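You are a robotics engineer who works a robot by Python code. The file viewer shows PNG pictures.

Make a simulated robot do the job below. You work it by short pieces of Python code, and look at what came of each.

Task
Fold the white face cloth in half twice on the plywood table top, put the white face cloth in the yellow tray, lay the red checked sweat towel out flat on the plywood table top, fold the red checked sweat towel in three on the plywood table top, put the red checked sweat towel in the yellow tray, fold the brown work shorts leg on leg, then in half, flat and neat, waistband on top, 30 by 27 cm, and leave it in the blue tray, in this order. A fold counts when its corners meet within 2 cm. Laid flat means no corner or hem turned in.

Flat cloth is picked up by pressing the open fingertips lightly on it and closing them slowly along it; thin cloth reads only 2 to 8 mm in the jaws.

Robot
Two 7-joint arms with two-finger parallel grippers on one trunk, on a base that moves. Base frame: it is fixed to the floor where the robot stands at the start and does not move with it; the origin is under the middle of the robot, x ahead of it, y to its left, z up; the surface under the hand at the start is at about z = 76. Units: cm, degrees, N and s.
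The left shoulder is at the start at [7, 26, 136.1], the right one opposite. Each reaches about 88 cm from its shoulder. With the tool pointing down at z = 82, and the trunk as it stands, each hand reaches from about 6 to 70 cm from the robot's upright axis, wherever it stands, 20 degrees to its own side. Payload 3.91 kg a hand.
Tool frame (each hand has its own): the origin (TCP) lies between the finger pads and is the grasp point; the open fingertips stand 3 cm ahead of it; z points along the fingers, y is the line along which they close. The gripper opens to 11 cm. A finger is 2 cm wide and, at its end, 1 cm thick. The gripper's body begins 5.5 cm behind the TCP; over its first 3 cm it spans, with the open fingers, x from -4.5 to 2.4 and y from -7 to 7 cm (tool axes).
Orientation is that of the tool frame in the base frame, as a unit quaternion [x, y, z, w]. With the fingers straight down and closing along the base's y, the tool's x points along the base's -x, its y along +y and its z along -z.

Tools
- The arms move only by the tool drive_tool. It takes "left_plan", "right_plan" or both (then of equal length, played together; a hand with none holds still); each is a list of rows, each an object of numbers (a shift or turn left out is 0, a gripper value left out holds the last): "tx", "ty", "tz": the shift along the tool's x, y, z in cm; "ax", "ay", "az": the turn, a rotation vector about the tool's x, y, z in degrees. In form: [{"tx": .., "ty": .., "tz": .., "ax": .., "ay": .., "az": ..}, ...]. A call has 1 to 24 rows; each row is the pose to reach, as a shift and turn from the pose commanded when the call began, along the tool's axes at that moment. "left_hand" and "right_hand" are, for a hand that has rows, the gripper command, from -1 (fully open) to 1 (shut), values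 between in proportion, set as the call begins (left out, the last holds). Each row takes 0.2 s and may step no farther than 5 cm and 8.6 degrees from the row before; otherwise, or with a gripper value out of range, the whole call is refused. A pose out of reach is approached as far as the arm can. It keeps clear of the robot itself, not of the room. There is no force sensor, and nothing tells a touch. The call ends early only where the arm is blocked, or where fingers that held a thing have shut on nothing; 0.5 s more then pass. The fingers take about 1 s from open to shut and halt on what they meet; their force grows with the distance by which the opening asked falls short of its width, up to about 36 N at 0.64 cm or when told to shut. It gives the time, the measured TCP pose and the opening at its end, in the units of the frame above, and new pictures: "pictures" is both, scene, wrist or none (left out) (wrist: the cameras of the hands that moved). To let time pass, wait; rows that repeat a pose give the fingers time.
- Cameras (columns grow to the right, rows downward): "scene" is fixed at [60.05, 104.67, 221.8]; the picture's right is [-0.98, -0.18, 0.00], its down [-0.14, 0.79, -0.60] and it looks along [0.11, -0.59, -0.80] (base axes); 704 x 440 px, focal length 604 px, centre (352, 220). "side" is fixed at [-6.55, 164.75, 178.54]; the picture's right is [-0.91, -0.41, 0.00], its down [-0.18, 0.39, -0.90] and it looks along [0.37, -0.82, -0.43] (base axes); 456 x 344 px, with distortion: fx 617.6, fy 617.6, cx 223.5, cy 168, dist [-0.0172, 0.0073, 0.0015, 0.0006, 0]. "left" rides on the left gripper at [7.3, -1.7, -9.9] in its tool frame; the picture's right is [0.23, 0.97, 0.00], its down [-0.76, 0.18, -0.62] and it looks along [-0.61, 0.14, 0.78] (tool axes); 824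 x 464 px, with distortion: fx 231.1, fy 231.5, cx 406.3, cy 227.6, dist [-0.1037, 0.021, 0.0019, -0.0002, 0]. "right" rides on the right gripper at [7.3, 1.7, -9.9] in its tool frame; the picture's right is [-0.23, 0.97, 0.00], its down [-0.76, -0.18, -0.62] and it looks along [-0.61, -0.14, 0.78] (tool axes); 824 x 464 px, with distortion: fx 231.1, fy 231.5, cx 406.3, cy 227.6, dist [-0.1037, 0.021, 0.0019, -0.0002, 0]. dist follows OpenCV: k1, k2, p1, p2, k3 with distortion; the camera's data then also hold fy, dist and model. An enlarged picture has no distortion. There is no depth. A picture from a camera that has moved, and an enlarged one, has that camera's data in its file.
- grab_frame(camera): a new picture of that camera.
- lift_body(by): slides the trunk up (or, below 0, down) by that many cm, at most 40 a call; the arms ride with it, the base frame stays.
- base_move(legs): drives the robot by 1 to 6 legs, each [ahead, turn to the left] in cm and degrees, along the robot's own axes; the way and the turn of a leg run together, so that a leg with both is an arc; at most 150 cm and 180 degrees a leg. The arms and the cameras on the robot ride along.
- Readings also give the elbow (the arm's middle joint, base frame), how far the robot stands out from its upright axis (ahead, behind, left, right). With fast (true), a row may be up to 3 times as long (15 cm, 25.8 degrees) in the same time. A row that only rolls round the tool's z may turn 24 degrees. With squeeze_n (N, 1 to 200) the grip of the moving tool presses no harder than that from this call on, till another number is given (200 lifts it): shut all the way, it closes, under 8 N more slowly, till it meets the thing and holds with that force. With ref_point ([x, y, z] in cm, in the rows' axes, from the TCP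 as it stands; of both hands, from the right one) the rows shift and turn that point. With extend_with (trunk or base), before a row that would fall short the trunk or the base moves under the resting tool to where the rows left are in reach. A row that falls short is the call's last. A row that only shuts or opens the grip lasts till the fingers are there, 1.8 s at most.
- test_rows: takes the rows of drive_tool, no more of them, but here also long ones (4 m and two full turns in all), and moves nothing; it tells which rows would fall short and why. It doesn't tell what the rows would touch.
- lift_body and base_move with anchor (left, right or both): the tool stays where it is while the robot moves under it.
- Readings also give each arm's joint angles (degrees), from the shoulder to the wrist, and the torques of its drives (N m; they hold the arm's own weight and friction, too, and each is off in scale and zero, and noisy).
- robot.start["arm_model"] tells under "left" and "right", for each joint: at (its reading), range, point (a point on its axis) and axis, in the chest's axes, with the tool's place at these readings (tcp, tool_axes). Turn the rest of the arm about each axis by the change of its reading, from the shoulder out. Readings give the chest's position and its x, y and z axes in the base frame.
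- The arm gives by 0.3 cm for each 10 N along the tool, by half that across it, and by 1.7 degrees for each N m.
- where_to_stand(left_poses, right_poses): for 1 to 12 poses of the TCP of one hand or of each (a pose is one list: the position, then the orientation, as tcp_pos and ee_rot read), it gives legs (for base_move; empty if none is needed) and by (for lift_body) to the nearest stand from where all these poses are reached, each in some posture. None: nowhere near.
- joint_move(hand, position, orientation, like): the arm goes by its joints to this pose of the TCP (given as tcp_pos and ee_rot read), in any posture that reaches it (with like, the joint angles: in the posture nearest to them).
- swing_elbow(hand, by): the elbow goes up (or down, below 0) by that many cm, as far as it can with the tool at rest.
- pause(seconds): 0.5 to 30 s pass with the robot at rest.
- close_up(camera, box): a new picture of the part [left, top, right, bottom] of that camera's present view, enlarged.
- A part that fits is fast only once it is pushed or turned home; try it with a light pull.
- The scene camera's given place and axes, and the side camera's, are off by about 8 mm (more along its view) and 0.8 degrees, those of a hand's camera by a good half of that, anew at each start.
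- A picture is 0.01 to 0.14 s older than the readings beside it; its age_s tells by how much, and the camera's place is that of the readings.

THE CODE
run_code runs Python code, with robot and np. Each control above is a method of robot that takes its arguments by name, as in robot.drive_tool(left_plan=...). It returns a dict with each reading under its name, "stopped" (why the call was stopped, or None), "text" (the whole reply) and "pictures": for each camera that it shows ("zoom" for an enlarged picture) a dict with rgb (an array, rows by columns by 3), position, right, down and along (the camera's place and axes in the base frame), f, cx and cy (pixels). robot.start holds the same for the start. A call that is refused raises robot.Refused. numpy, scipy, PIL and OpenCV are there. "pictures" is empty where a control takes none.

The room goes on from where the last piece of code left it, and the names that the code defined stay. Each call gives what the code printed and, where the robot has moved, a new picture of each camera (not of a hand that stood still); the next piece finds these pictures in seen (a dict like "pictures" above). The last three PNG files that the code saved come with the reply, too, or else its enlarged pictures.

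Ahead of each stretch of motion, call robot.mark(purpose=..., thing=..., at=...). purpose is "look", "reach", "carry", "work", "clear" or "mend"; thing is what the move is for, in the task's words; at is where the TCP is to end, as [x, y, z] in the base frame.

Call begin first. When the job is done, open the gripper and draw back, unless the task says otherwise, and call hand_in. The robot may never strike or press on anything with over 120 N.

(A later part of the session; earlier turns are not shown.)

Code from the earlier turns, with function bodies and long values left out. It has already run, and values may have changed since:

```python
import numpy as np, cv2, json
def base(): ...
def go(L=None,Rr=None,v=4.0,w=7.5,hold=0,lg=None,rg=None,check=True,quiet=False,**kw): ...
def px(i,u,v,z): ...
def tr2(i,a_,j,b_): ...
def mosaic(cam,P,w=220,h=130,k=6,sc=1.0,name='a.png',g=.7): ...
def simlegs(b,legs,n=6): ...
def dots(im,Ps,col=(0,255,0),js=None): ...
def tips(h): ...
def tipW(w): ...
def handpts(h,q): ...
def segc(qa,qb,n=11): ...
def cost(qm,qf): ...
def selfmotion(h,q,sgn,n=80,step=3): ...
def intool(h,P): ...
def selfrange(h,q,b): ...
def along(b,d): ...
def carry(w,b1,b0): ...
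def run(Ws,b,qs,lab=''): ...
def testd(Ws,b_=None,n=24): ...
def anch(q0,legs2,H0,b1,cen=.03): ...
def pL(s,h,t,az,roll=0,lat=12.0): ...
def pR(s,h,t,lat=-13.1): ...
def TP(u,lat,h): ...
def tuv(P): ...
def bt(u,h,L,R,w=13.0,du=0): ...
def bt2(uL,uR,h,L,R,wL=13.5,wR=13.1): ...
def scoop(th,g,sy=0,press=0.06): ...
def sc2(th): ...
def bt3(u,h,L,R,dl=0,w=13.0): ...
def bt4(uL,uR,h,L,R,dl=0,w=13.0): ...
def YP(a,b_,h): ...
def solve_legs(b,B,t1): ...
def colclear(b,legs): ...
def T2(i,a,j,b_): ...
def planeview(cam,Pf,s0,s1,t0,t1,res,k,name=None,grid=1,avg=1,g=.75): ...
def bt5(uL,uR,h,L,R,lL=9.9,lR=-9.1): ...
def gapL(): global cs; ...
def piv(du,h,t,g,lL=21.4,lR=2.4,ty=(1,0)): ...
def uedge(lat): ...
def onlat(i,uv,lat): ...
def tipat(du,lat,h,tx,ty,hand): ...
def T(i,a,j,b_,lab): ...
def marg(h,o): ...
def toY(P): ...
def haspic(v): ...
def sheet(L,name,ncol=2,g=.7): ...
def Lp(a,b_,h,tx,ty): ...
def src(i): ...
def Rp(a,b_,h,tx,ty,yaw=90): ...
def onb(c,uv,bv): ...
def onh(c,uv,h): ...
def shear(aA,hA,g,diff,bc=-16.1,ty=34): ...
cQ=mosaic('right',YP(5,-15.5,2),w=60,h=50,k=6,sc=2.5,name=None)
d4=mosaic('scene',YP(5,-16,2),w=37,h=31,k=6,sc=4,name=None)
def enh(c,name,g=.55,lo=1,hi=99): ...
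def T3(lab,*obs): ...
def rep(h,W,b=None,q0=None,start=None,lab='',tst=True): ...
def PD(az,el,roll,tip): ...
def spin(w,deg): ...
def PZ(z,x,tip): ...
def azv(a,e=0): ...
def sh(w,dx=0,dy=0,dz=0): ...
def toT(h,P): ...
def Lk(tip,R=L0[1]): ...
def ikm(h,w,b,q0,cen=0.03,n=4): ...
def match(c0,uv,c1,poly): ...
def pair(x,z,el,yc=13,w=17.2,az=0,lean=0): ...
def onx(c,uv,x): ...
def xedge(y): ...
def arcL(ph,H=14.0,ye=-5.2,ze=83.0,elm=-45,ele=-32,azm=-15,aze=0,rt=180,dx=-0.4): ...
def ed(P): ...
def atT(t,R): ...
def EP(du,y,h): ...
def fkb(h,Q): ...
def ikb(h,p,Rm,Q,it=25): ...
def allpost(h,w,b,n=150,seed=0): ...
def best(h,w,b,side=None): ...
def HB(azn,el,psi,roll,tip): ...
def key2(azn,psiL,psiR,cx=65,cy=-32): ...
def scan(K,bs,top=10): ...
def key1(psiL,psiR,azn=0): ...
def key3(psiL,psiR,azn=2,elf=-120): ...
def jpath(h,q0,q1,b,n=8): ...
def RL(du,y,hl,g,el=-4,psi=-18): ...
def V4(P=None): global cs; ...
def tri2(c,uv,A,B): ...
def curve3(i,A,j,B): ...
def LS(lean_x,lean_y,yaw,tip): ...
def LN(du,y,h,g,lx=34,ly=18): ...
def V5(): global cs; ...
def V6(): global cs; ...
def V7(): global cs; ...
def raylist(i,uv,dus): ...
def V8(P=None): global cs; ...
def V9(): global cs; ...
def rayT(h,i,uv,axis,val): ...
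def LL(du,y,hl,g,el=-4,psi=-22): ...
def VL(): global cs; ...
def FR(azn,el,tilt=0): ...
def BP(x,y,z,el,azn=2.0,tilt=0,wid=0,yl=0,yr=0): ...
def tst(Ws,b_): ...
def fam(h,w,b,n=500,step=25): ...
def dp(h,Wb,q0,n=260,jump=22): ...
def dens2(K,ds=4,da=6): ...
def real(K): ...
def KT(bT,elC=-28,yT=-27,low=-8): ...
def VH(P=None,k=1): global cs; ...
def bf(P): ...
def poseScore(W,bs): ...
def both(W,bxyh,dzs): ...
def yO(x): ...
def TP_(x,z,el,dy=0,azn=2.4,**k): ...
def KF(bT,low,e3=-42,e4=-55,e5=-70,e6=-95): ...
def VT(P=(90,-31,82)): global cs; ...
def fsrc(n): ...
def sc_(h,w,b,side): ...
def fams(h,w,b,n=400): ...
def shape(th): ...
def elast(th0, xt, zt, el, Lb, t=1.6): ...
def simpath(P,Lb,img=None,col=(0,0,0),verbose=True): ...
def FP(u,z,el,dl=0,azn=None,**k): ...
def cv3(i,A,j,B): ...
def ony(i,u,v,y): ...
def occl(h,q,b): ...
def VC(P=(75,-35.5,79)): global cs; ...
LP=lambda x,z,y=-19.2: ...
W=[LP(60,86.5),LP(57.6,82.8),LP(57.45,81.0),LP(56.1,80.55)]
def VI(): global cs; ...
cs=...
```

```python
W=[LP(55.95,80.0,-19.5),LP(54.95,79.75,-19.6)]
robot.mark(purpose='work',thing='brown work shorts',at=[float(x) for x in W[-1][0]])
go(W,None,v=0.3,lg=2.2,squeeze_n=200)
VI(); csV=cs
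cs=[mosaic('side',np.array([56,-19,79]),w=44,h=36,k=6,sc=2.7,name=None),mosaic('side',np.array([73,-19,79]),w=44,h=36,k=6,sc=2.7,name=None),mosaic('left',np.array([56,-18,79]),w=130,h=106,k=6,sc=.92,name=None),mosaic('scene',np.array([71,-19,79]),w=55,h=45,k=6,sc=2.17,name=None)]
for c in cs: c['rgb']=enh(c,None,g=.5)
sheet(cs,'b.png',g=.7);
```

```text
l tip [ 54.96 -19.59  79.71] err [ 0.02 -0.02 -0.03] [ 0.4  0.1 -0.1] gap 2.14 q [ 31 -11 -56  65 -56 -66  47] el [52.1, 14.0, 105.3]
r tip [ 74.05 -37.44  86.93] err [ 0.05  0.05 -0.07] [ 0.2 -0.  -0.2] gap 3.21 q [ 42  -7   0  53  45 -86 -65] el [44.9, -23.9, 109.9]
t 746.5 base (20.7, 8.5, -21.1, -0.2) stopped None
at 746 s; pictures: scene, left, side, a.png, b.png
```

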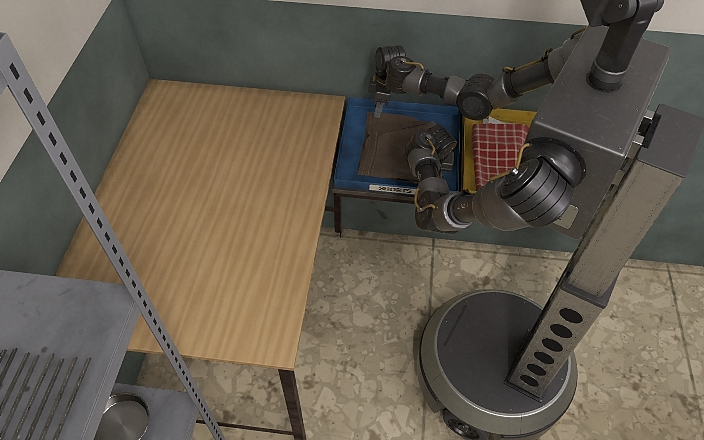

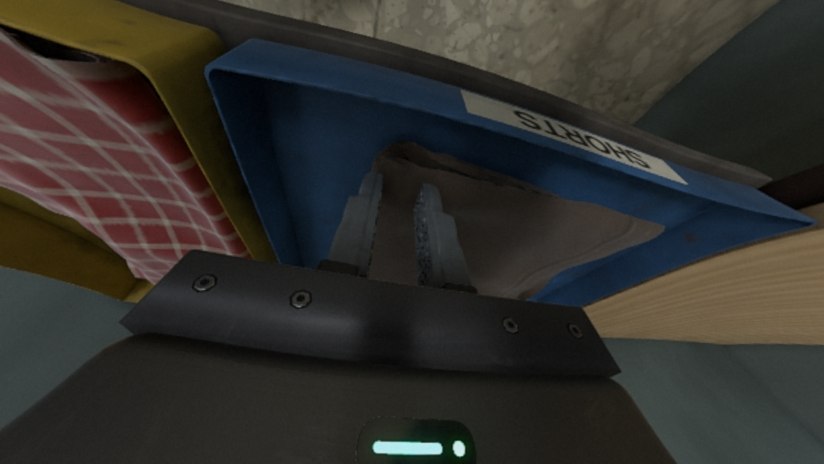

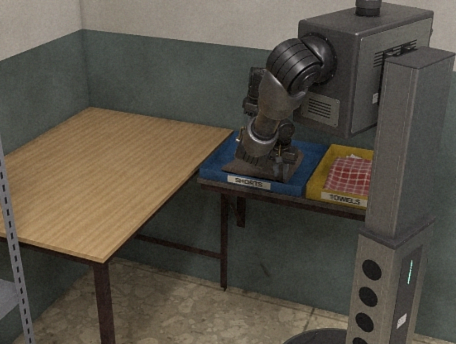

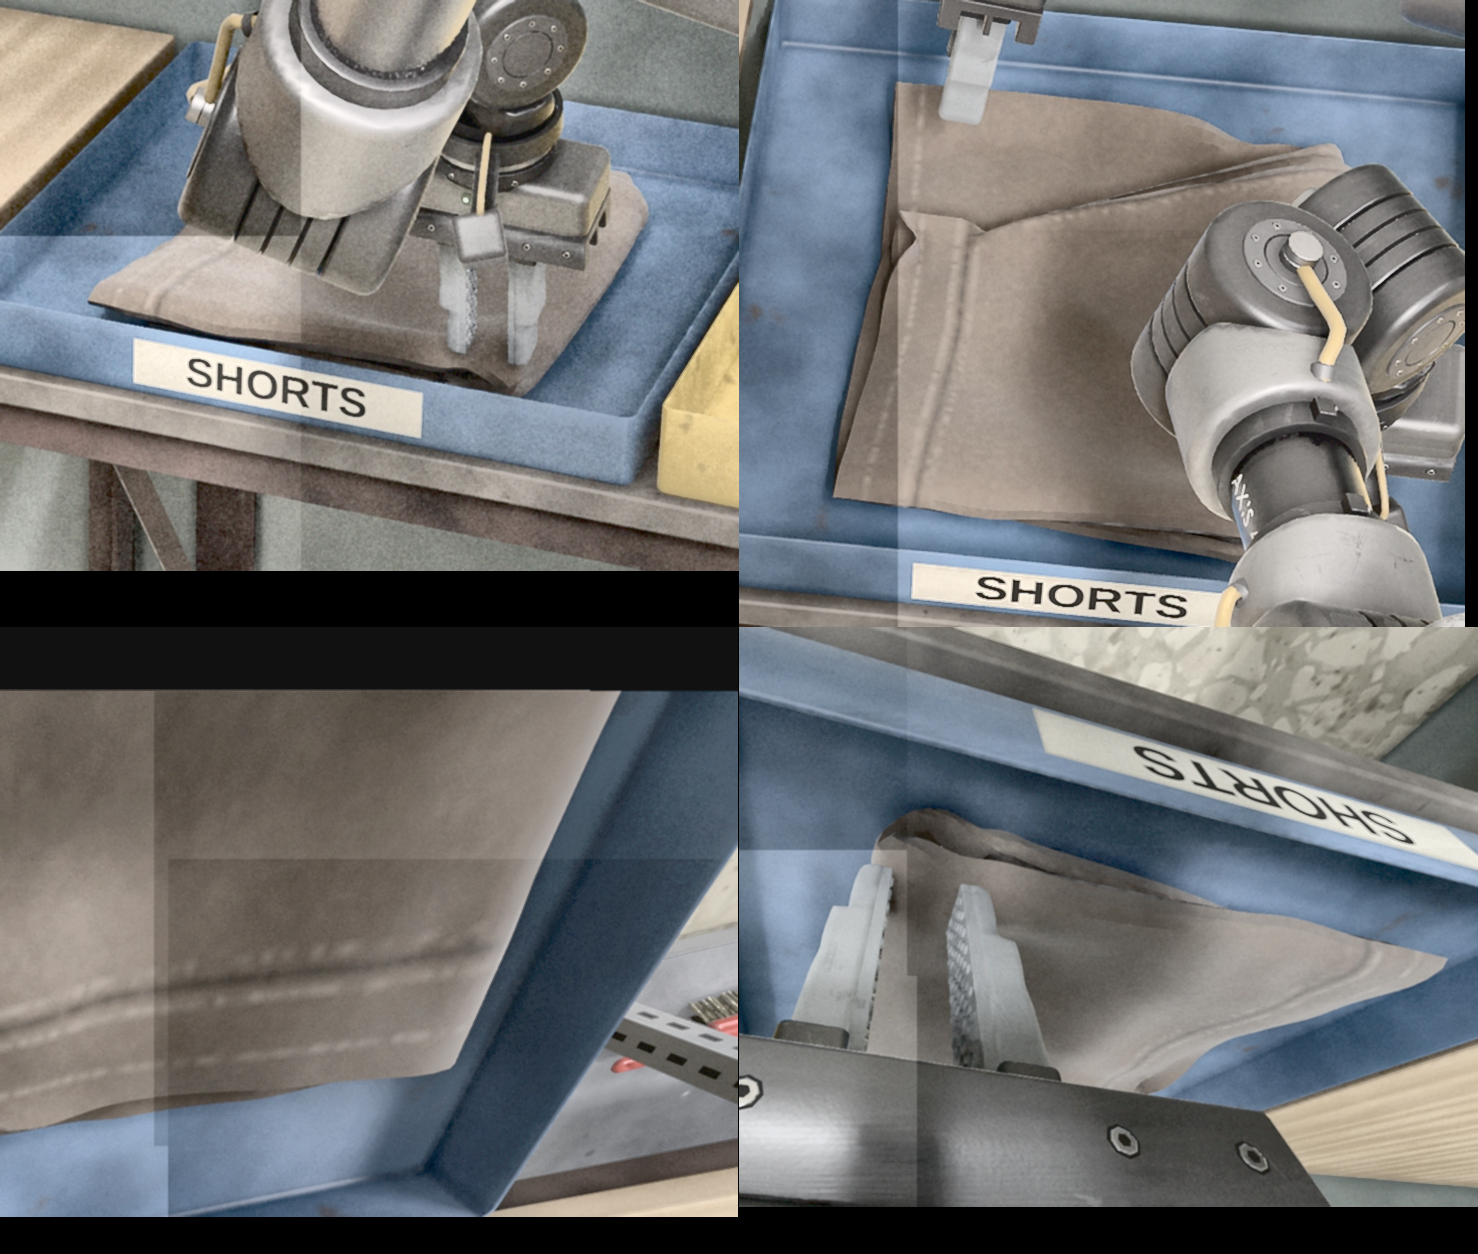

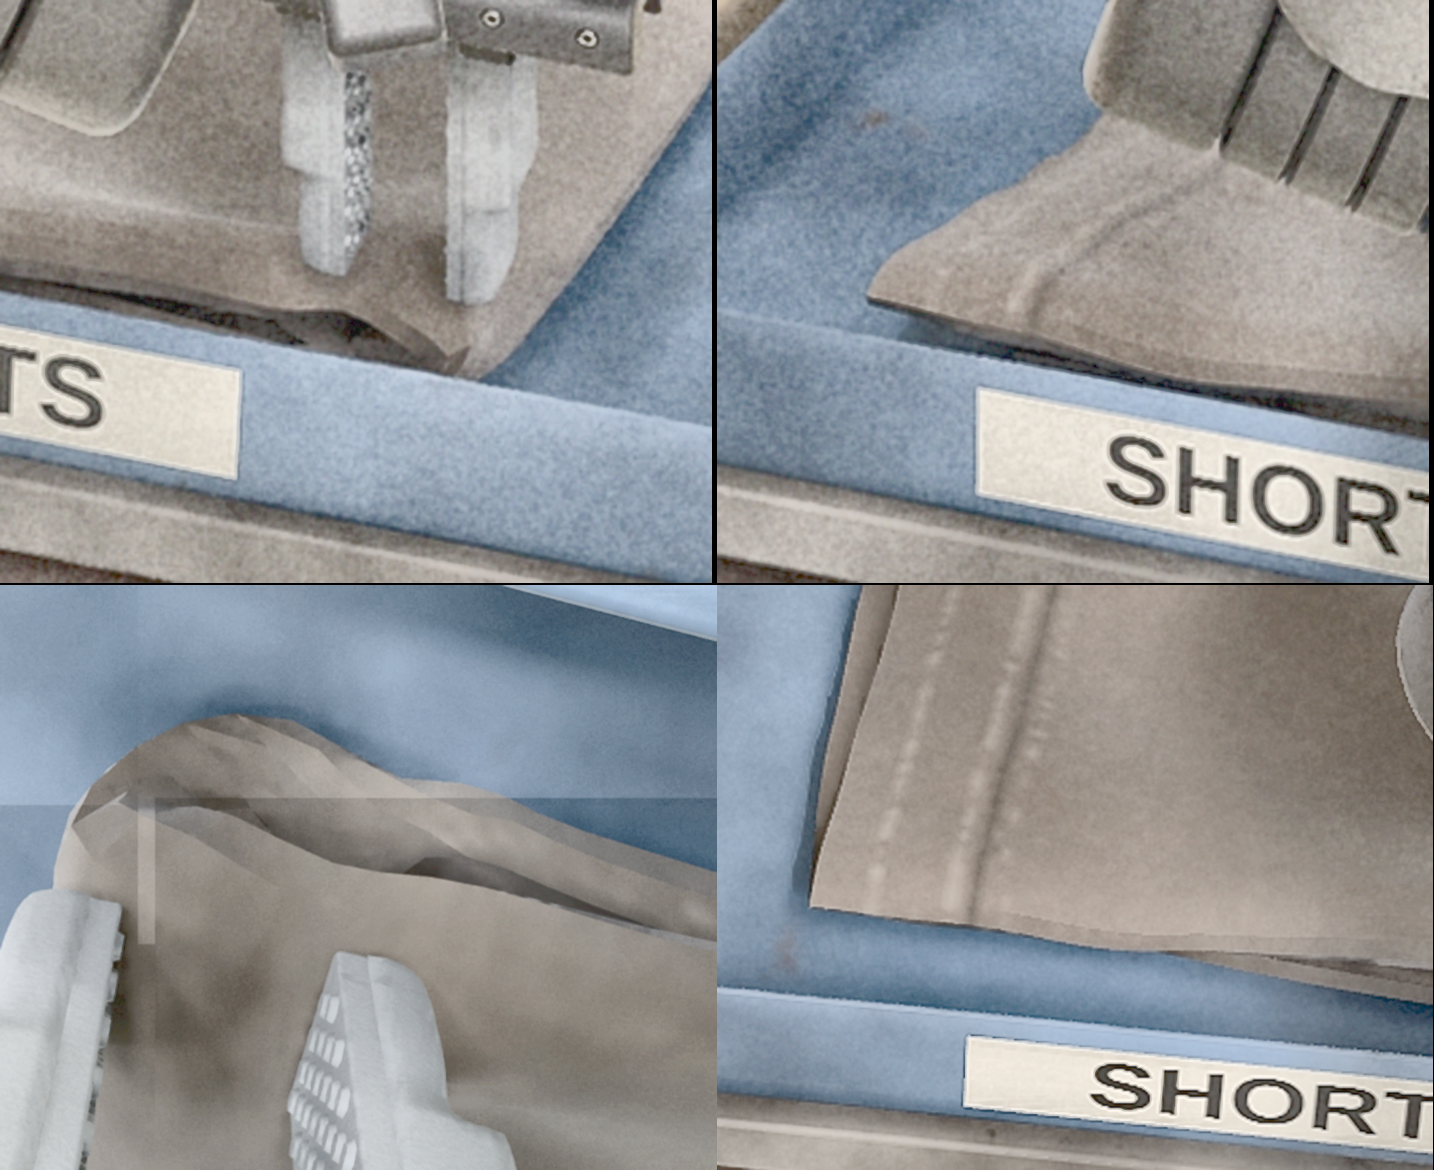

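```python
W=[LP(53.7,79.55,-19.65)]
robot.mark(purpose='work',thing='brown work shorts',at=[float(x) for x in W[-1][0]])
go(W,None,v=0.3)
def VJ():
    global cs
    cs=[mosaic('side',np.array([56,-19,79]),w=44,h=36,k=6,sc=2.7,name=None),mosaic('side',np.array([73,-19,79]),w=44,h=36,k=6,sc=2.7,name=None),mosaic('left',np.array([56,-18,79]),w=130,h=106,k=6,sc=.92,name=None),mosaic('scene',np.array([71,-19,79]),w=55,h=45,k=6,sc=2.17,name=None)]
    for c in cs: c['rgb']=enh(c,None,g=.5)
    sheet(cs,'b.png',g=.7)
VJ()
```

```text
l tip [ 53.69 -19.69  79.58] err [ 0.   -0.07  0.04] [ 0.4  0.1 -0.1] gap 2.16 q [ 30 -11 -57  66 -55 -67  48] el [51.4, 14.0, 105.0]
r tip [ 74.05 -37.44  86.93] err [ 0.05  0.05 -0.07] [ 0.2 -0.  -0.2] gap 3.21 q [ 42  -7   0  53  45 -86 -65] el [44.9, -23.9, 109.9]
t 747.8 base (20.7, 8.5, -21.1, -0.2) stopped None
at 748 s; pictures: scene, left, side, b.png
```

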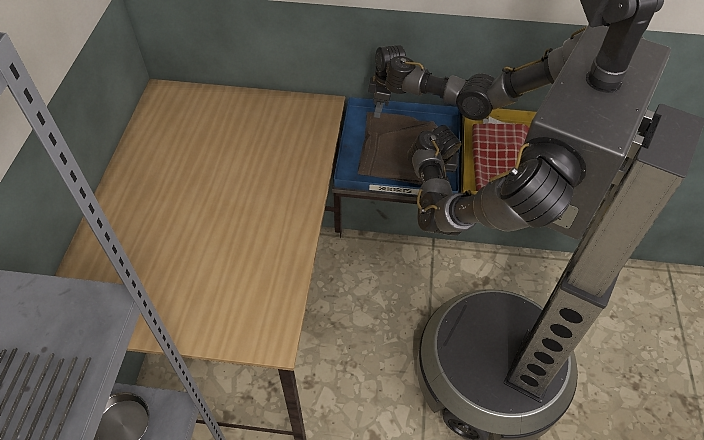

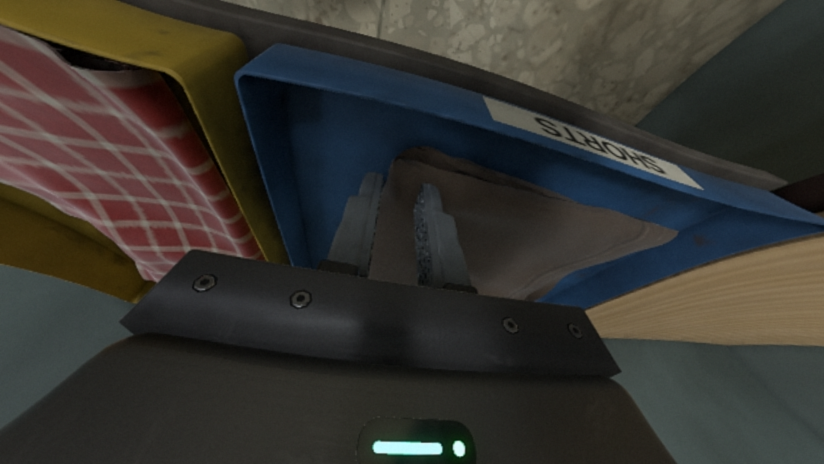

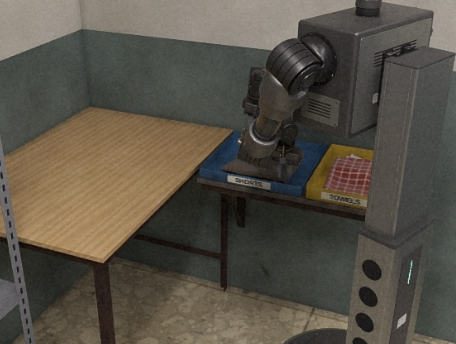

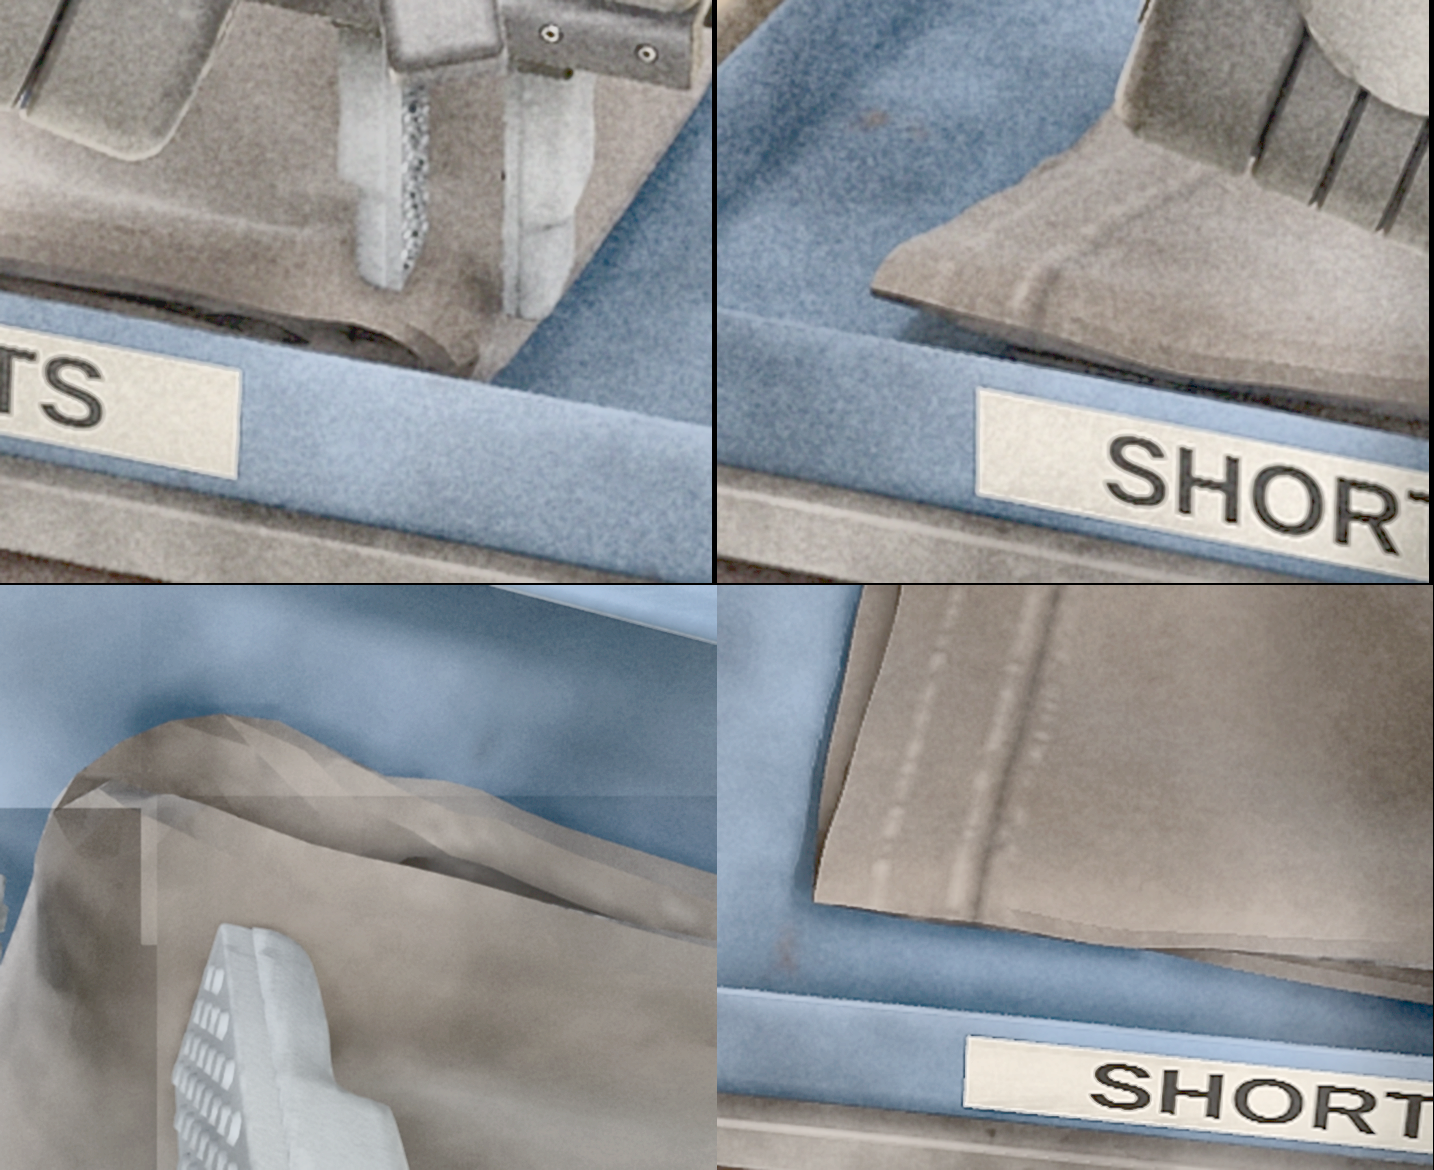

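```python
W=[LP(53.55,79.15,-19.7),LP(52.7,79.05,-19.75)]
robot.mark(purpose='work',thing='brown work shorts',at=[float(x) for x in W[-1][0]])
go(W,None,v=0.3)
VJ()
```

```text
l tip [ 52.73 -19.72  79.07] err [0.04 0.   0.03] [ 0.4  0.1 -0.1] gap 2.16 q [ 30 -11 -60  66 -55 -65  50] el [51.5, 14.0, 105.0]
r tip [ 74.06 -37.45  86.92] err [ 0.06  0.04 -0.08] [ 0.2 -0.  -0.2] gap 3.21 q [ 42  -7   0  53  45 -86 -65] el [44.9, -23.9, 109.9]
t 749.1 base (20.8, 8.5, -21.1, -0.2) stopped None
at 749 s; pictures: scene, left, side, b.png
```

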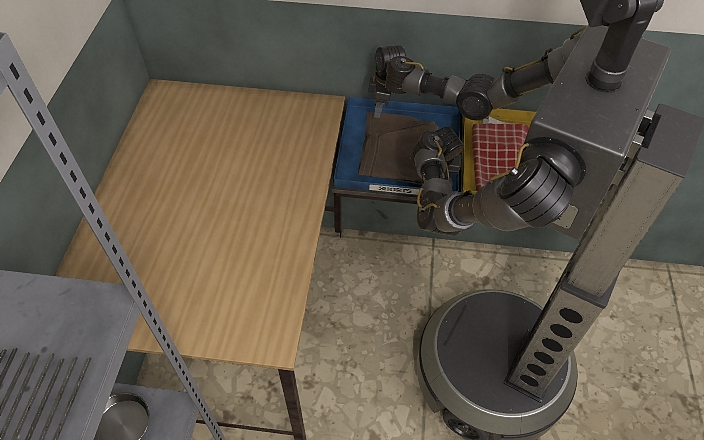

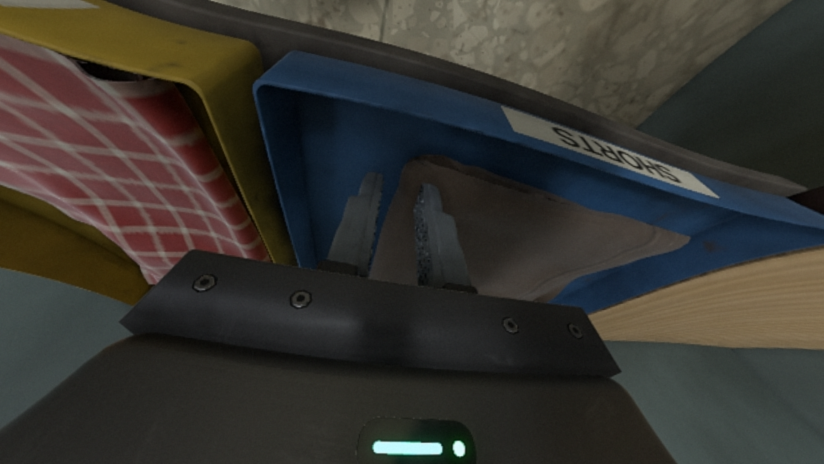

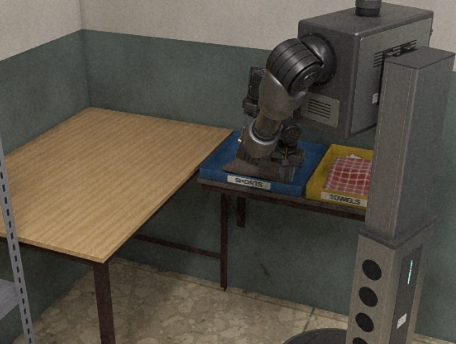

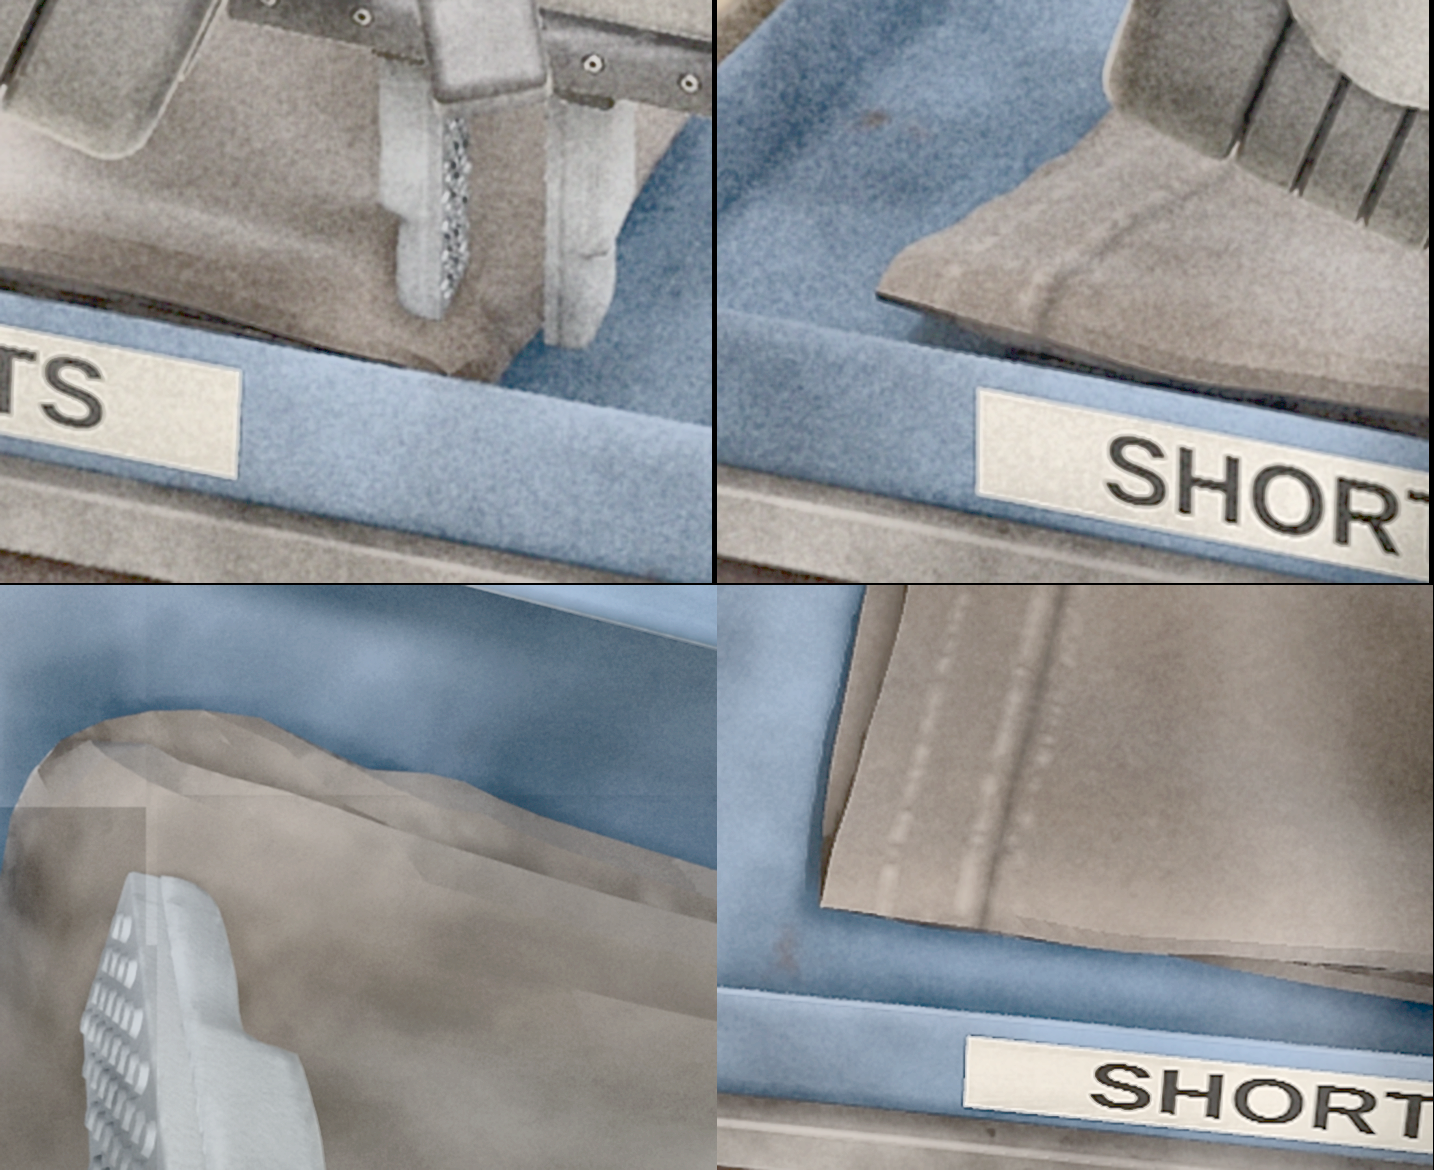

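```python
W=[LP(52.7,81.5,-19.75),LP(53.5,86,-19.2),LS(5,20,93,[57,-15,96])]
rep('left',W)
robot.mark(purpose='clear',thing='brown work shorts',at=[float(x) for x in W[-1][0]])
go(W,None,v=[0.8,2,3.2])
VJ(); csJ=cs; VI()
```

```text
l (3.0, 0, 36, 3) [   8  -22  -27  106  -23 -106  -17] el [ 38.  13. 102.] rack 67.8 every row is in reach
l tip [ 57.07 -14.97  96.  ] err [0.09 0.03 0.  ] [0.1 0.2 0. ] gap 2.14 q [ 66  -1 -84 100 -83 -36 117] el [67.7, 14.4, 120.9]
r tip [ 74.07 -37.41  86.94] err [ 0.07  0.08 -0.06] [ 0.2 -0.  -0.2] gap 3.21 q [ 42  -7   0  53  45 -86 -65] el [44.9, -24.01, 109.9]
t 751.3 base (20.8, 8.5, -21.1, -0.3) stopped None
at 751 s; pictures: scene, left, side, b.png, a.png
```

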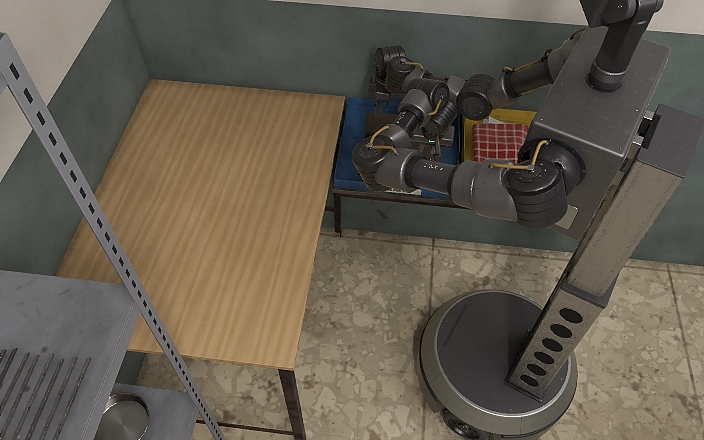

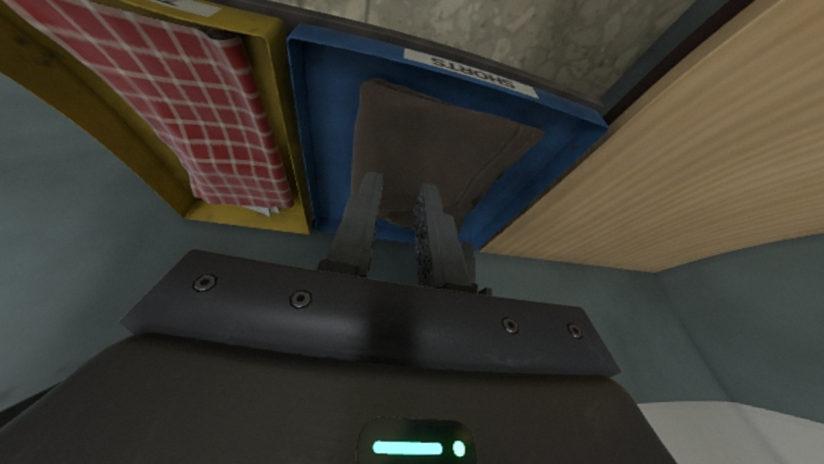

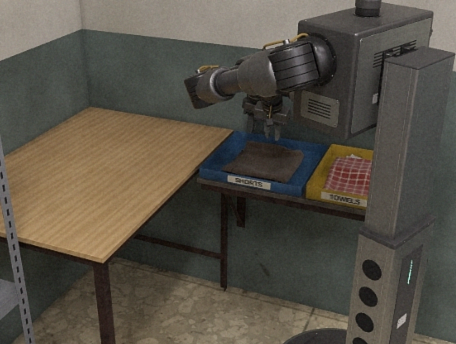

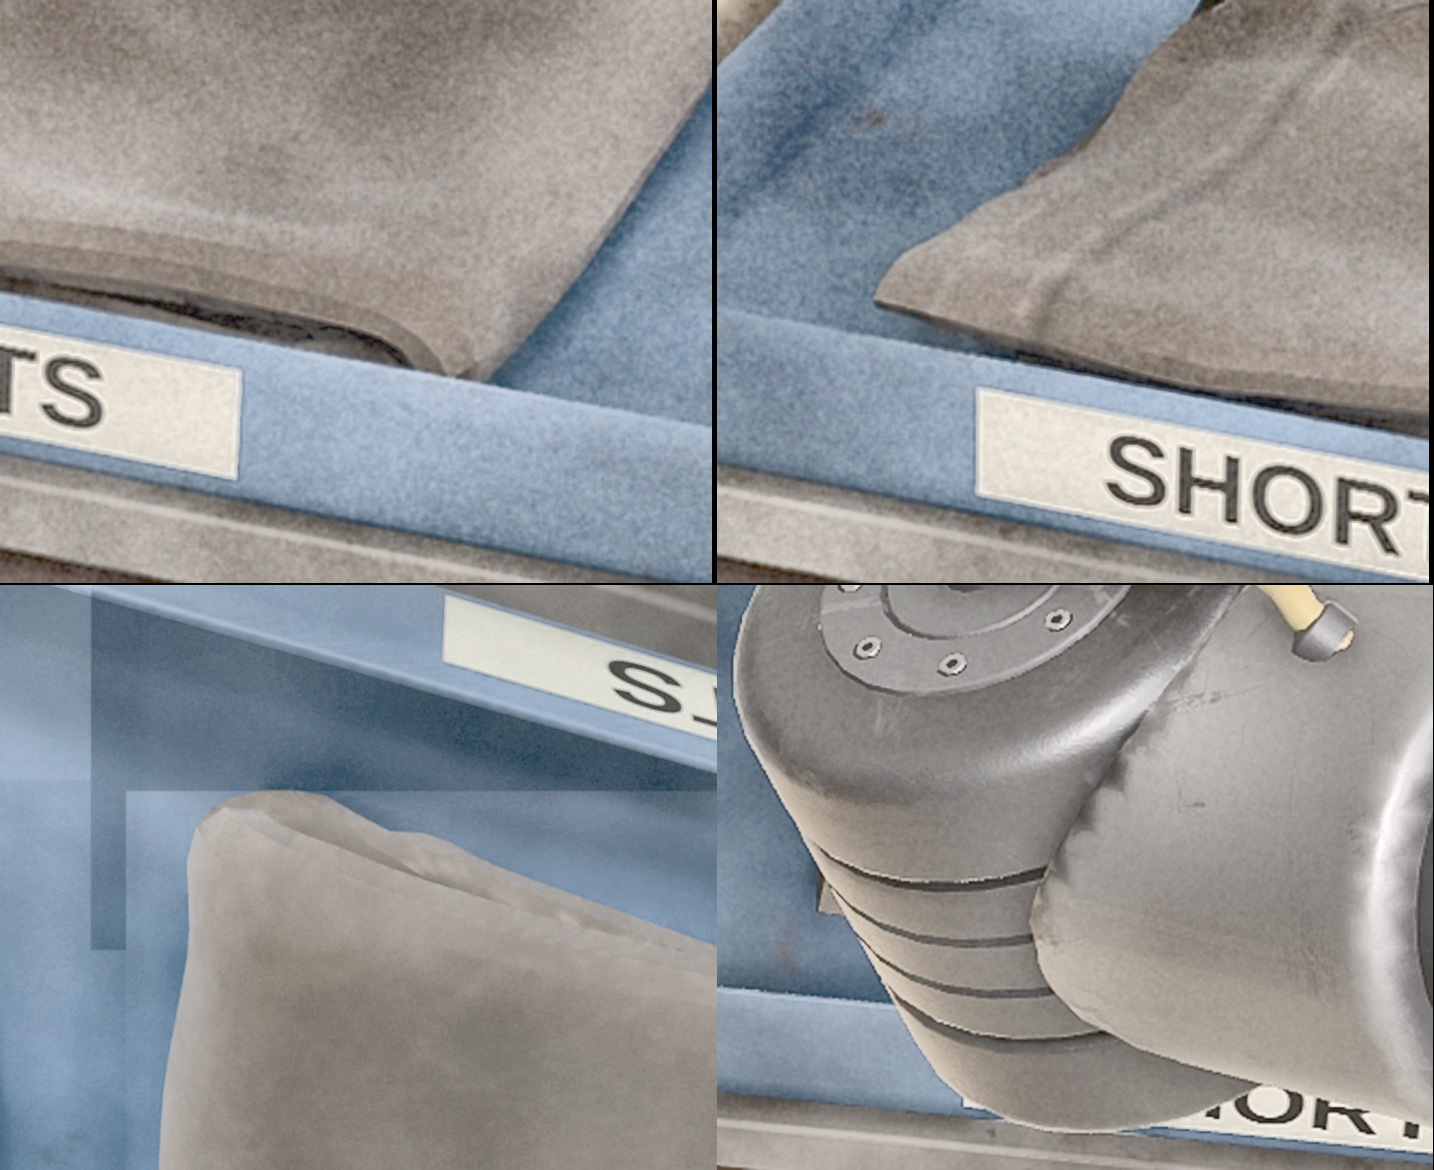

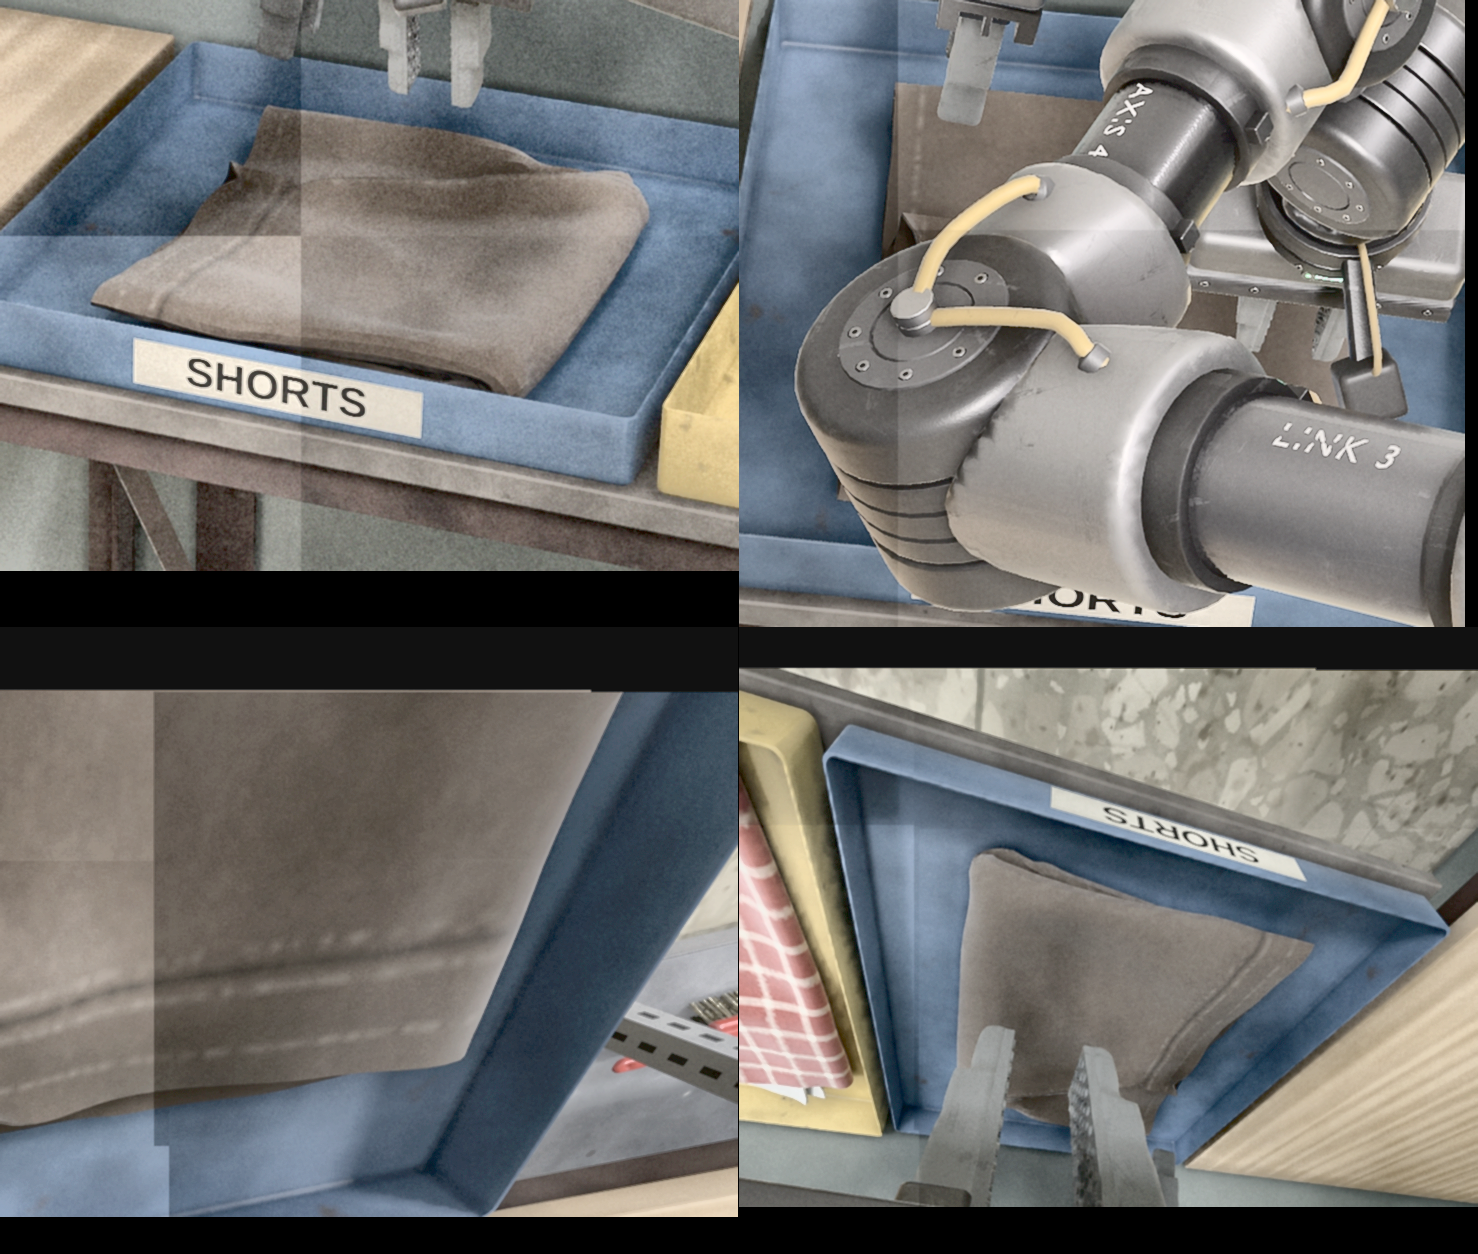

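```python
print('CC',tr2(0,(91,302),3,(1313,945)),tr2(0,(91,302),2,(464,1058)))
inner=[px(3,u,v,z).round(2) for u,v,z in[(1010,848,77.4),(985,850,77.8),(970,865,78),(1060,866,77.2),(962,950,78.2),(959,1050,78.2)]]; print(inner)
pts=np.array([p[:2] for p in inner]+[[76.85,-16.95],[78.45,-45.4],[63,-46.3],[70,-46.0],[53.8,-42.4],[55.3,-44.2],[77.5,-25]],np.float32)
print(cv2.minAreaRect(pts))
for a in(0,2.4,4.5):
    c_,s_=np.cos(np.radians(a)),np.sin(np.radians(a)); q=pts@np.array([[c_,-s_],[s_,c_]]); print(a,np.ptp(q,axis=0).round(1))
cs=[mosaic('scene',np.array([33,-31,79.]),w=90,h=85,k=6,sc=1.35,name=None),mosaic('scene',np.array([38,-45,78.]),w=36,h=34,k=6,sc=3.37,name=None),mosaic('left',np.array([39,-45,78.]),w=70,h=50,k=6,sc=1.7,name=None),mosaic('side',np.array([36,-30,79.]),w=80,h=70,k=6,sc=1.5,name=None)]
for c in cs: c['rgb']=enh(c,None,g=.7)
sheet(cs,'b.png',g=.9); print([c['off'] for c in cs])
```

```text
CC (array([ 76.93, -17.02,  78.8 ]), 0.05) (array([ 76.93, -16.89,  78.92]), 0.02)
[array([ 54.92, -17.42,  77.4 ]), array([ 53.46, -17.77,  77.8 ]), array([ 52.67, -18.79,  78.  ]), array([ 58.21, -17.67,  77.2 ]), array([ 52.7 , -24.91,  78.2 ]), array([ 53.34, -36.31,  78.2 ])]
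((65.4081802368164, -31.572708129882812), (24.768964767456055, 29.250553131103516), 2.6662509441375732)
0 [25.8 29.3]
2.4 [24.9 29.2]
4.5 [25.  29.7]
[(0, 0), (729, 0), (0, 688), (729, 688)]
at 751 s; pictures: b.png
```

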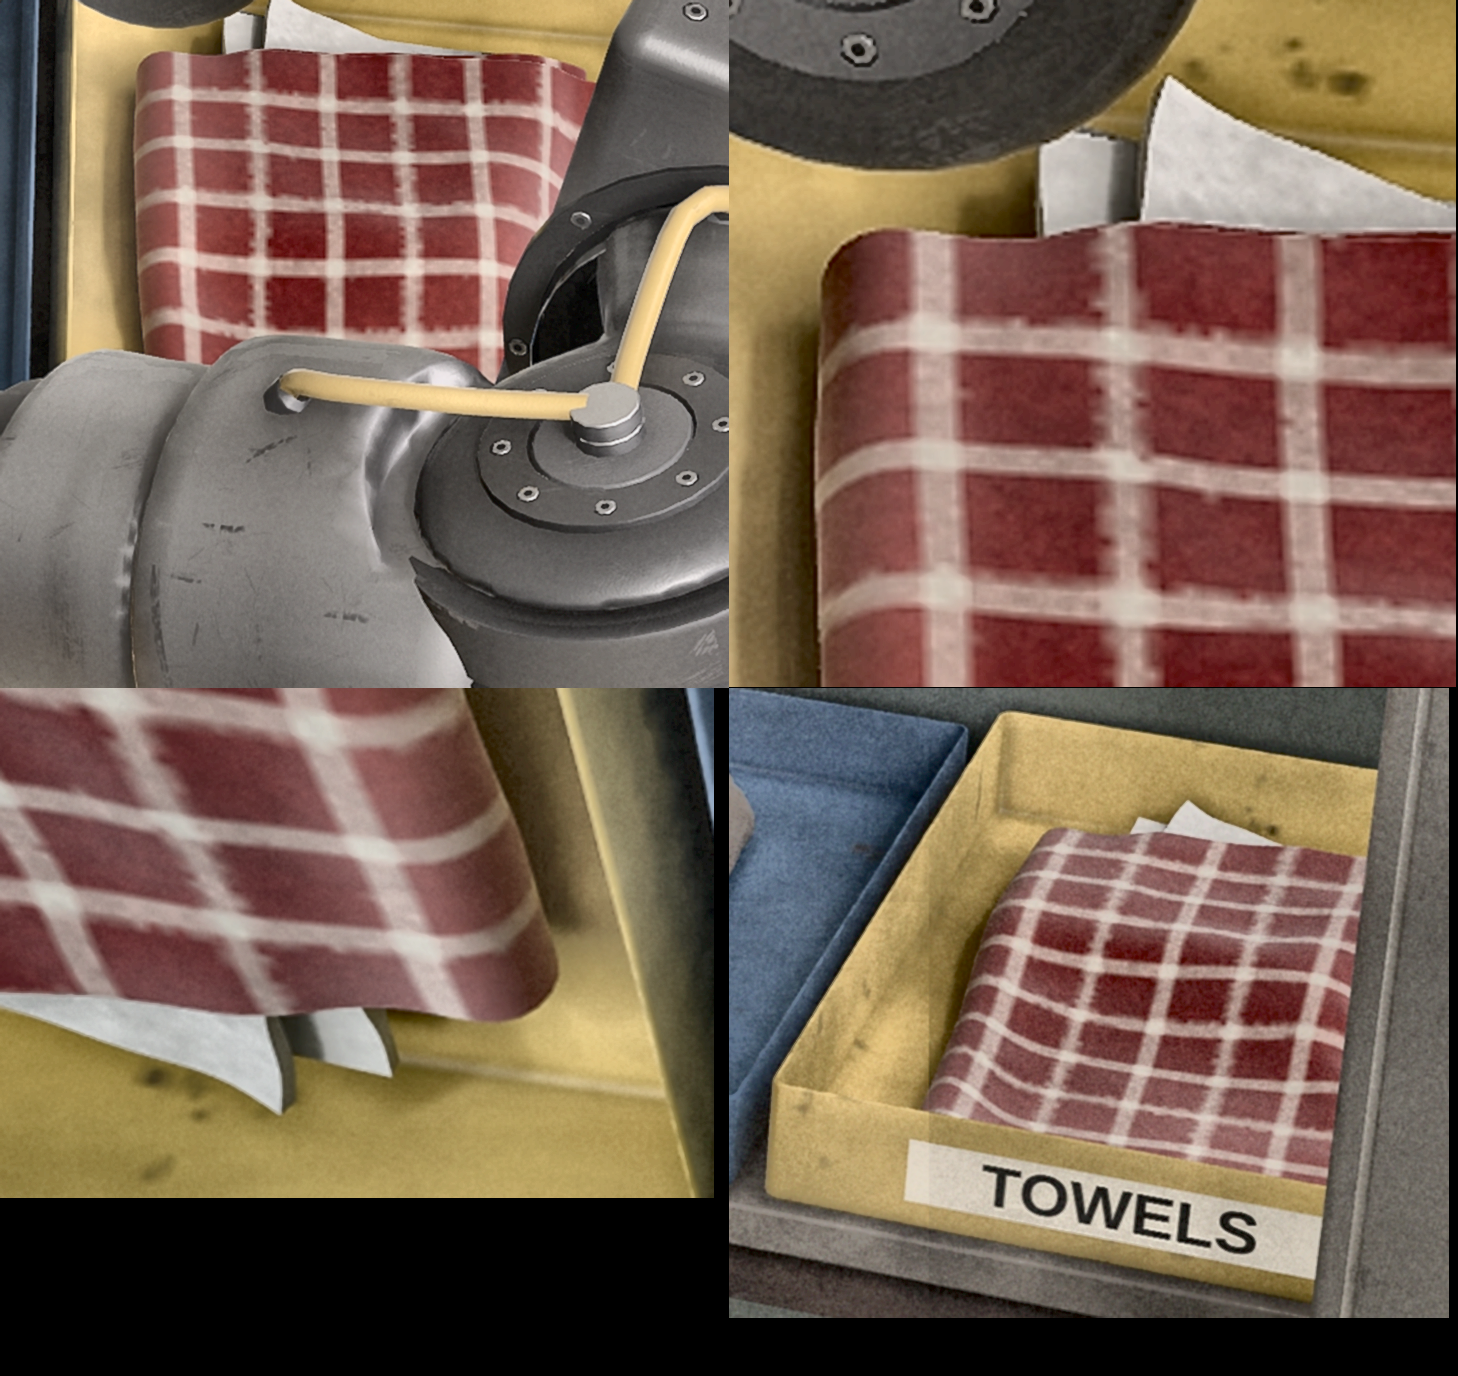

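```python
a1=[tr2(1,(1169,75),2,(283,1113)),tr2(3,(1188,800),2,(283,1113)),tr2(3,(1188,800),1,(1169,75))]
a2=[tr2(1,(1040,147),2,(392,1076)),tr2(3,(1139,817),2,(392,1076)),tr2(3,(1139,817),1,(1040,147))]
print(a1,a2,sep='\n')
for p,q in zip(a1,a2): d=p[0]-q[0]; print(d.round(2),np.linalg.norm(d[:2]).round(2),np.linalg.norm(d).round(2))
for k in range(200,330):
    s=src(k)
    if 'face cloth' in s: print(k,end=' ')
```

```text
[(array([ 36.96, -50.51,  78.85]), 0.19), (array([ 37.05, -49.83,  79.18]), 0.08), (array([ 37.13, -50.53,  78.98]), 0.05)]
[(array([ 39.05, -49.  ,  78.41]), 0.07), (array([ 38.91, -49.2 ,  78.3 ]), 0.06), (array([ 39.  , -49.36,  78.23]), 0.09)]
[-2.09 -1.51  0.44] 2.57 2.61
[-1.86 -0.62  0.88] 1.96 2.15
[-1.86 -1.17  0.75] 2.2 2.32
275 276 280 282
at 751 s; pictures: none, as the robot has not moved
```

```python
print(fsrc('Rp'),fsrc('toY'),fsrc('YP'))
d4n=mosaic('scene',YP(5,-16,2),w=37,h=31,k=6,sc=4,name=None)
lN=mosaic('left',YP(5,-16,2),w=37,h=31,k=6,sc=4,name=None)
print(cQ['position'],d4['rgb'].shape,cQ['rgb'].shape)
cs=sheet([cQ,d4,lN,d4n],'b.png',g=.6); print([c['off'] for c in cs])
```

```text
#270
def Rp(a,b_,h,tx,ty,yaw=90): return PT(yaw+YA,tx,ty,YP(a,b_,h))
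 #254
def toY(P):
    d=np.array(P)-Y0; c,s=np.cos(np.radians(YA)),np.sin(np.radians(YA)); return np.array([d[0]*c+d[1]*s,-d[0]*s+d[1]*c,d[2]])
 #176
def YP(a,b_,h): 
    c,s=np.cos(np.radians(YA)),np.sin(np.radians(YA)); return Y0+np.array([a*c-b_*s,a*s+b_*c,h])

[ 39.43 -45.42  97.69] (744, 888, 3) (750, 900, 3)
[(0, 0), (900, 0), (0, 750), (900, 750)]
at 751 s; pictures: b.png
```

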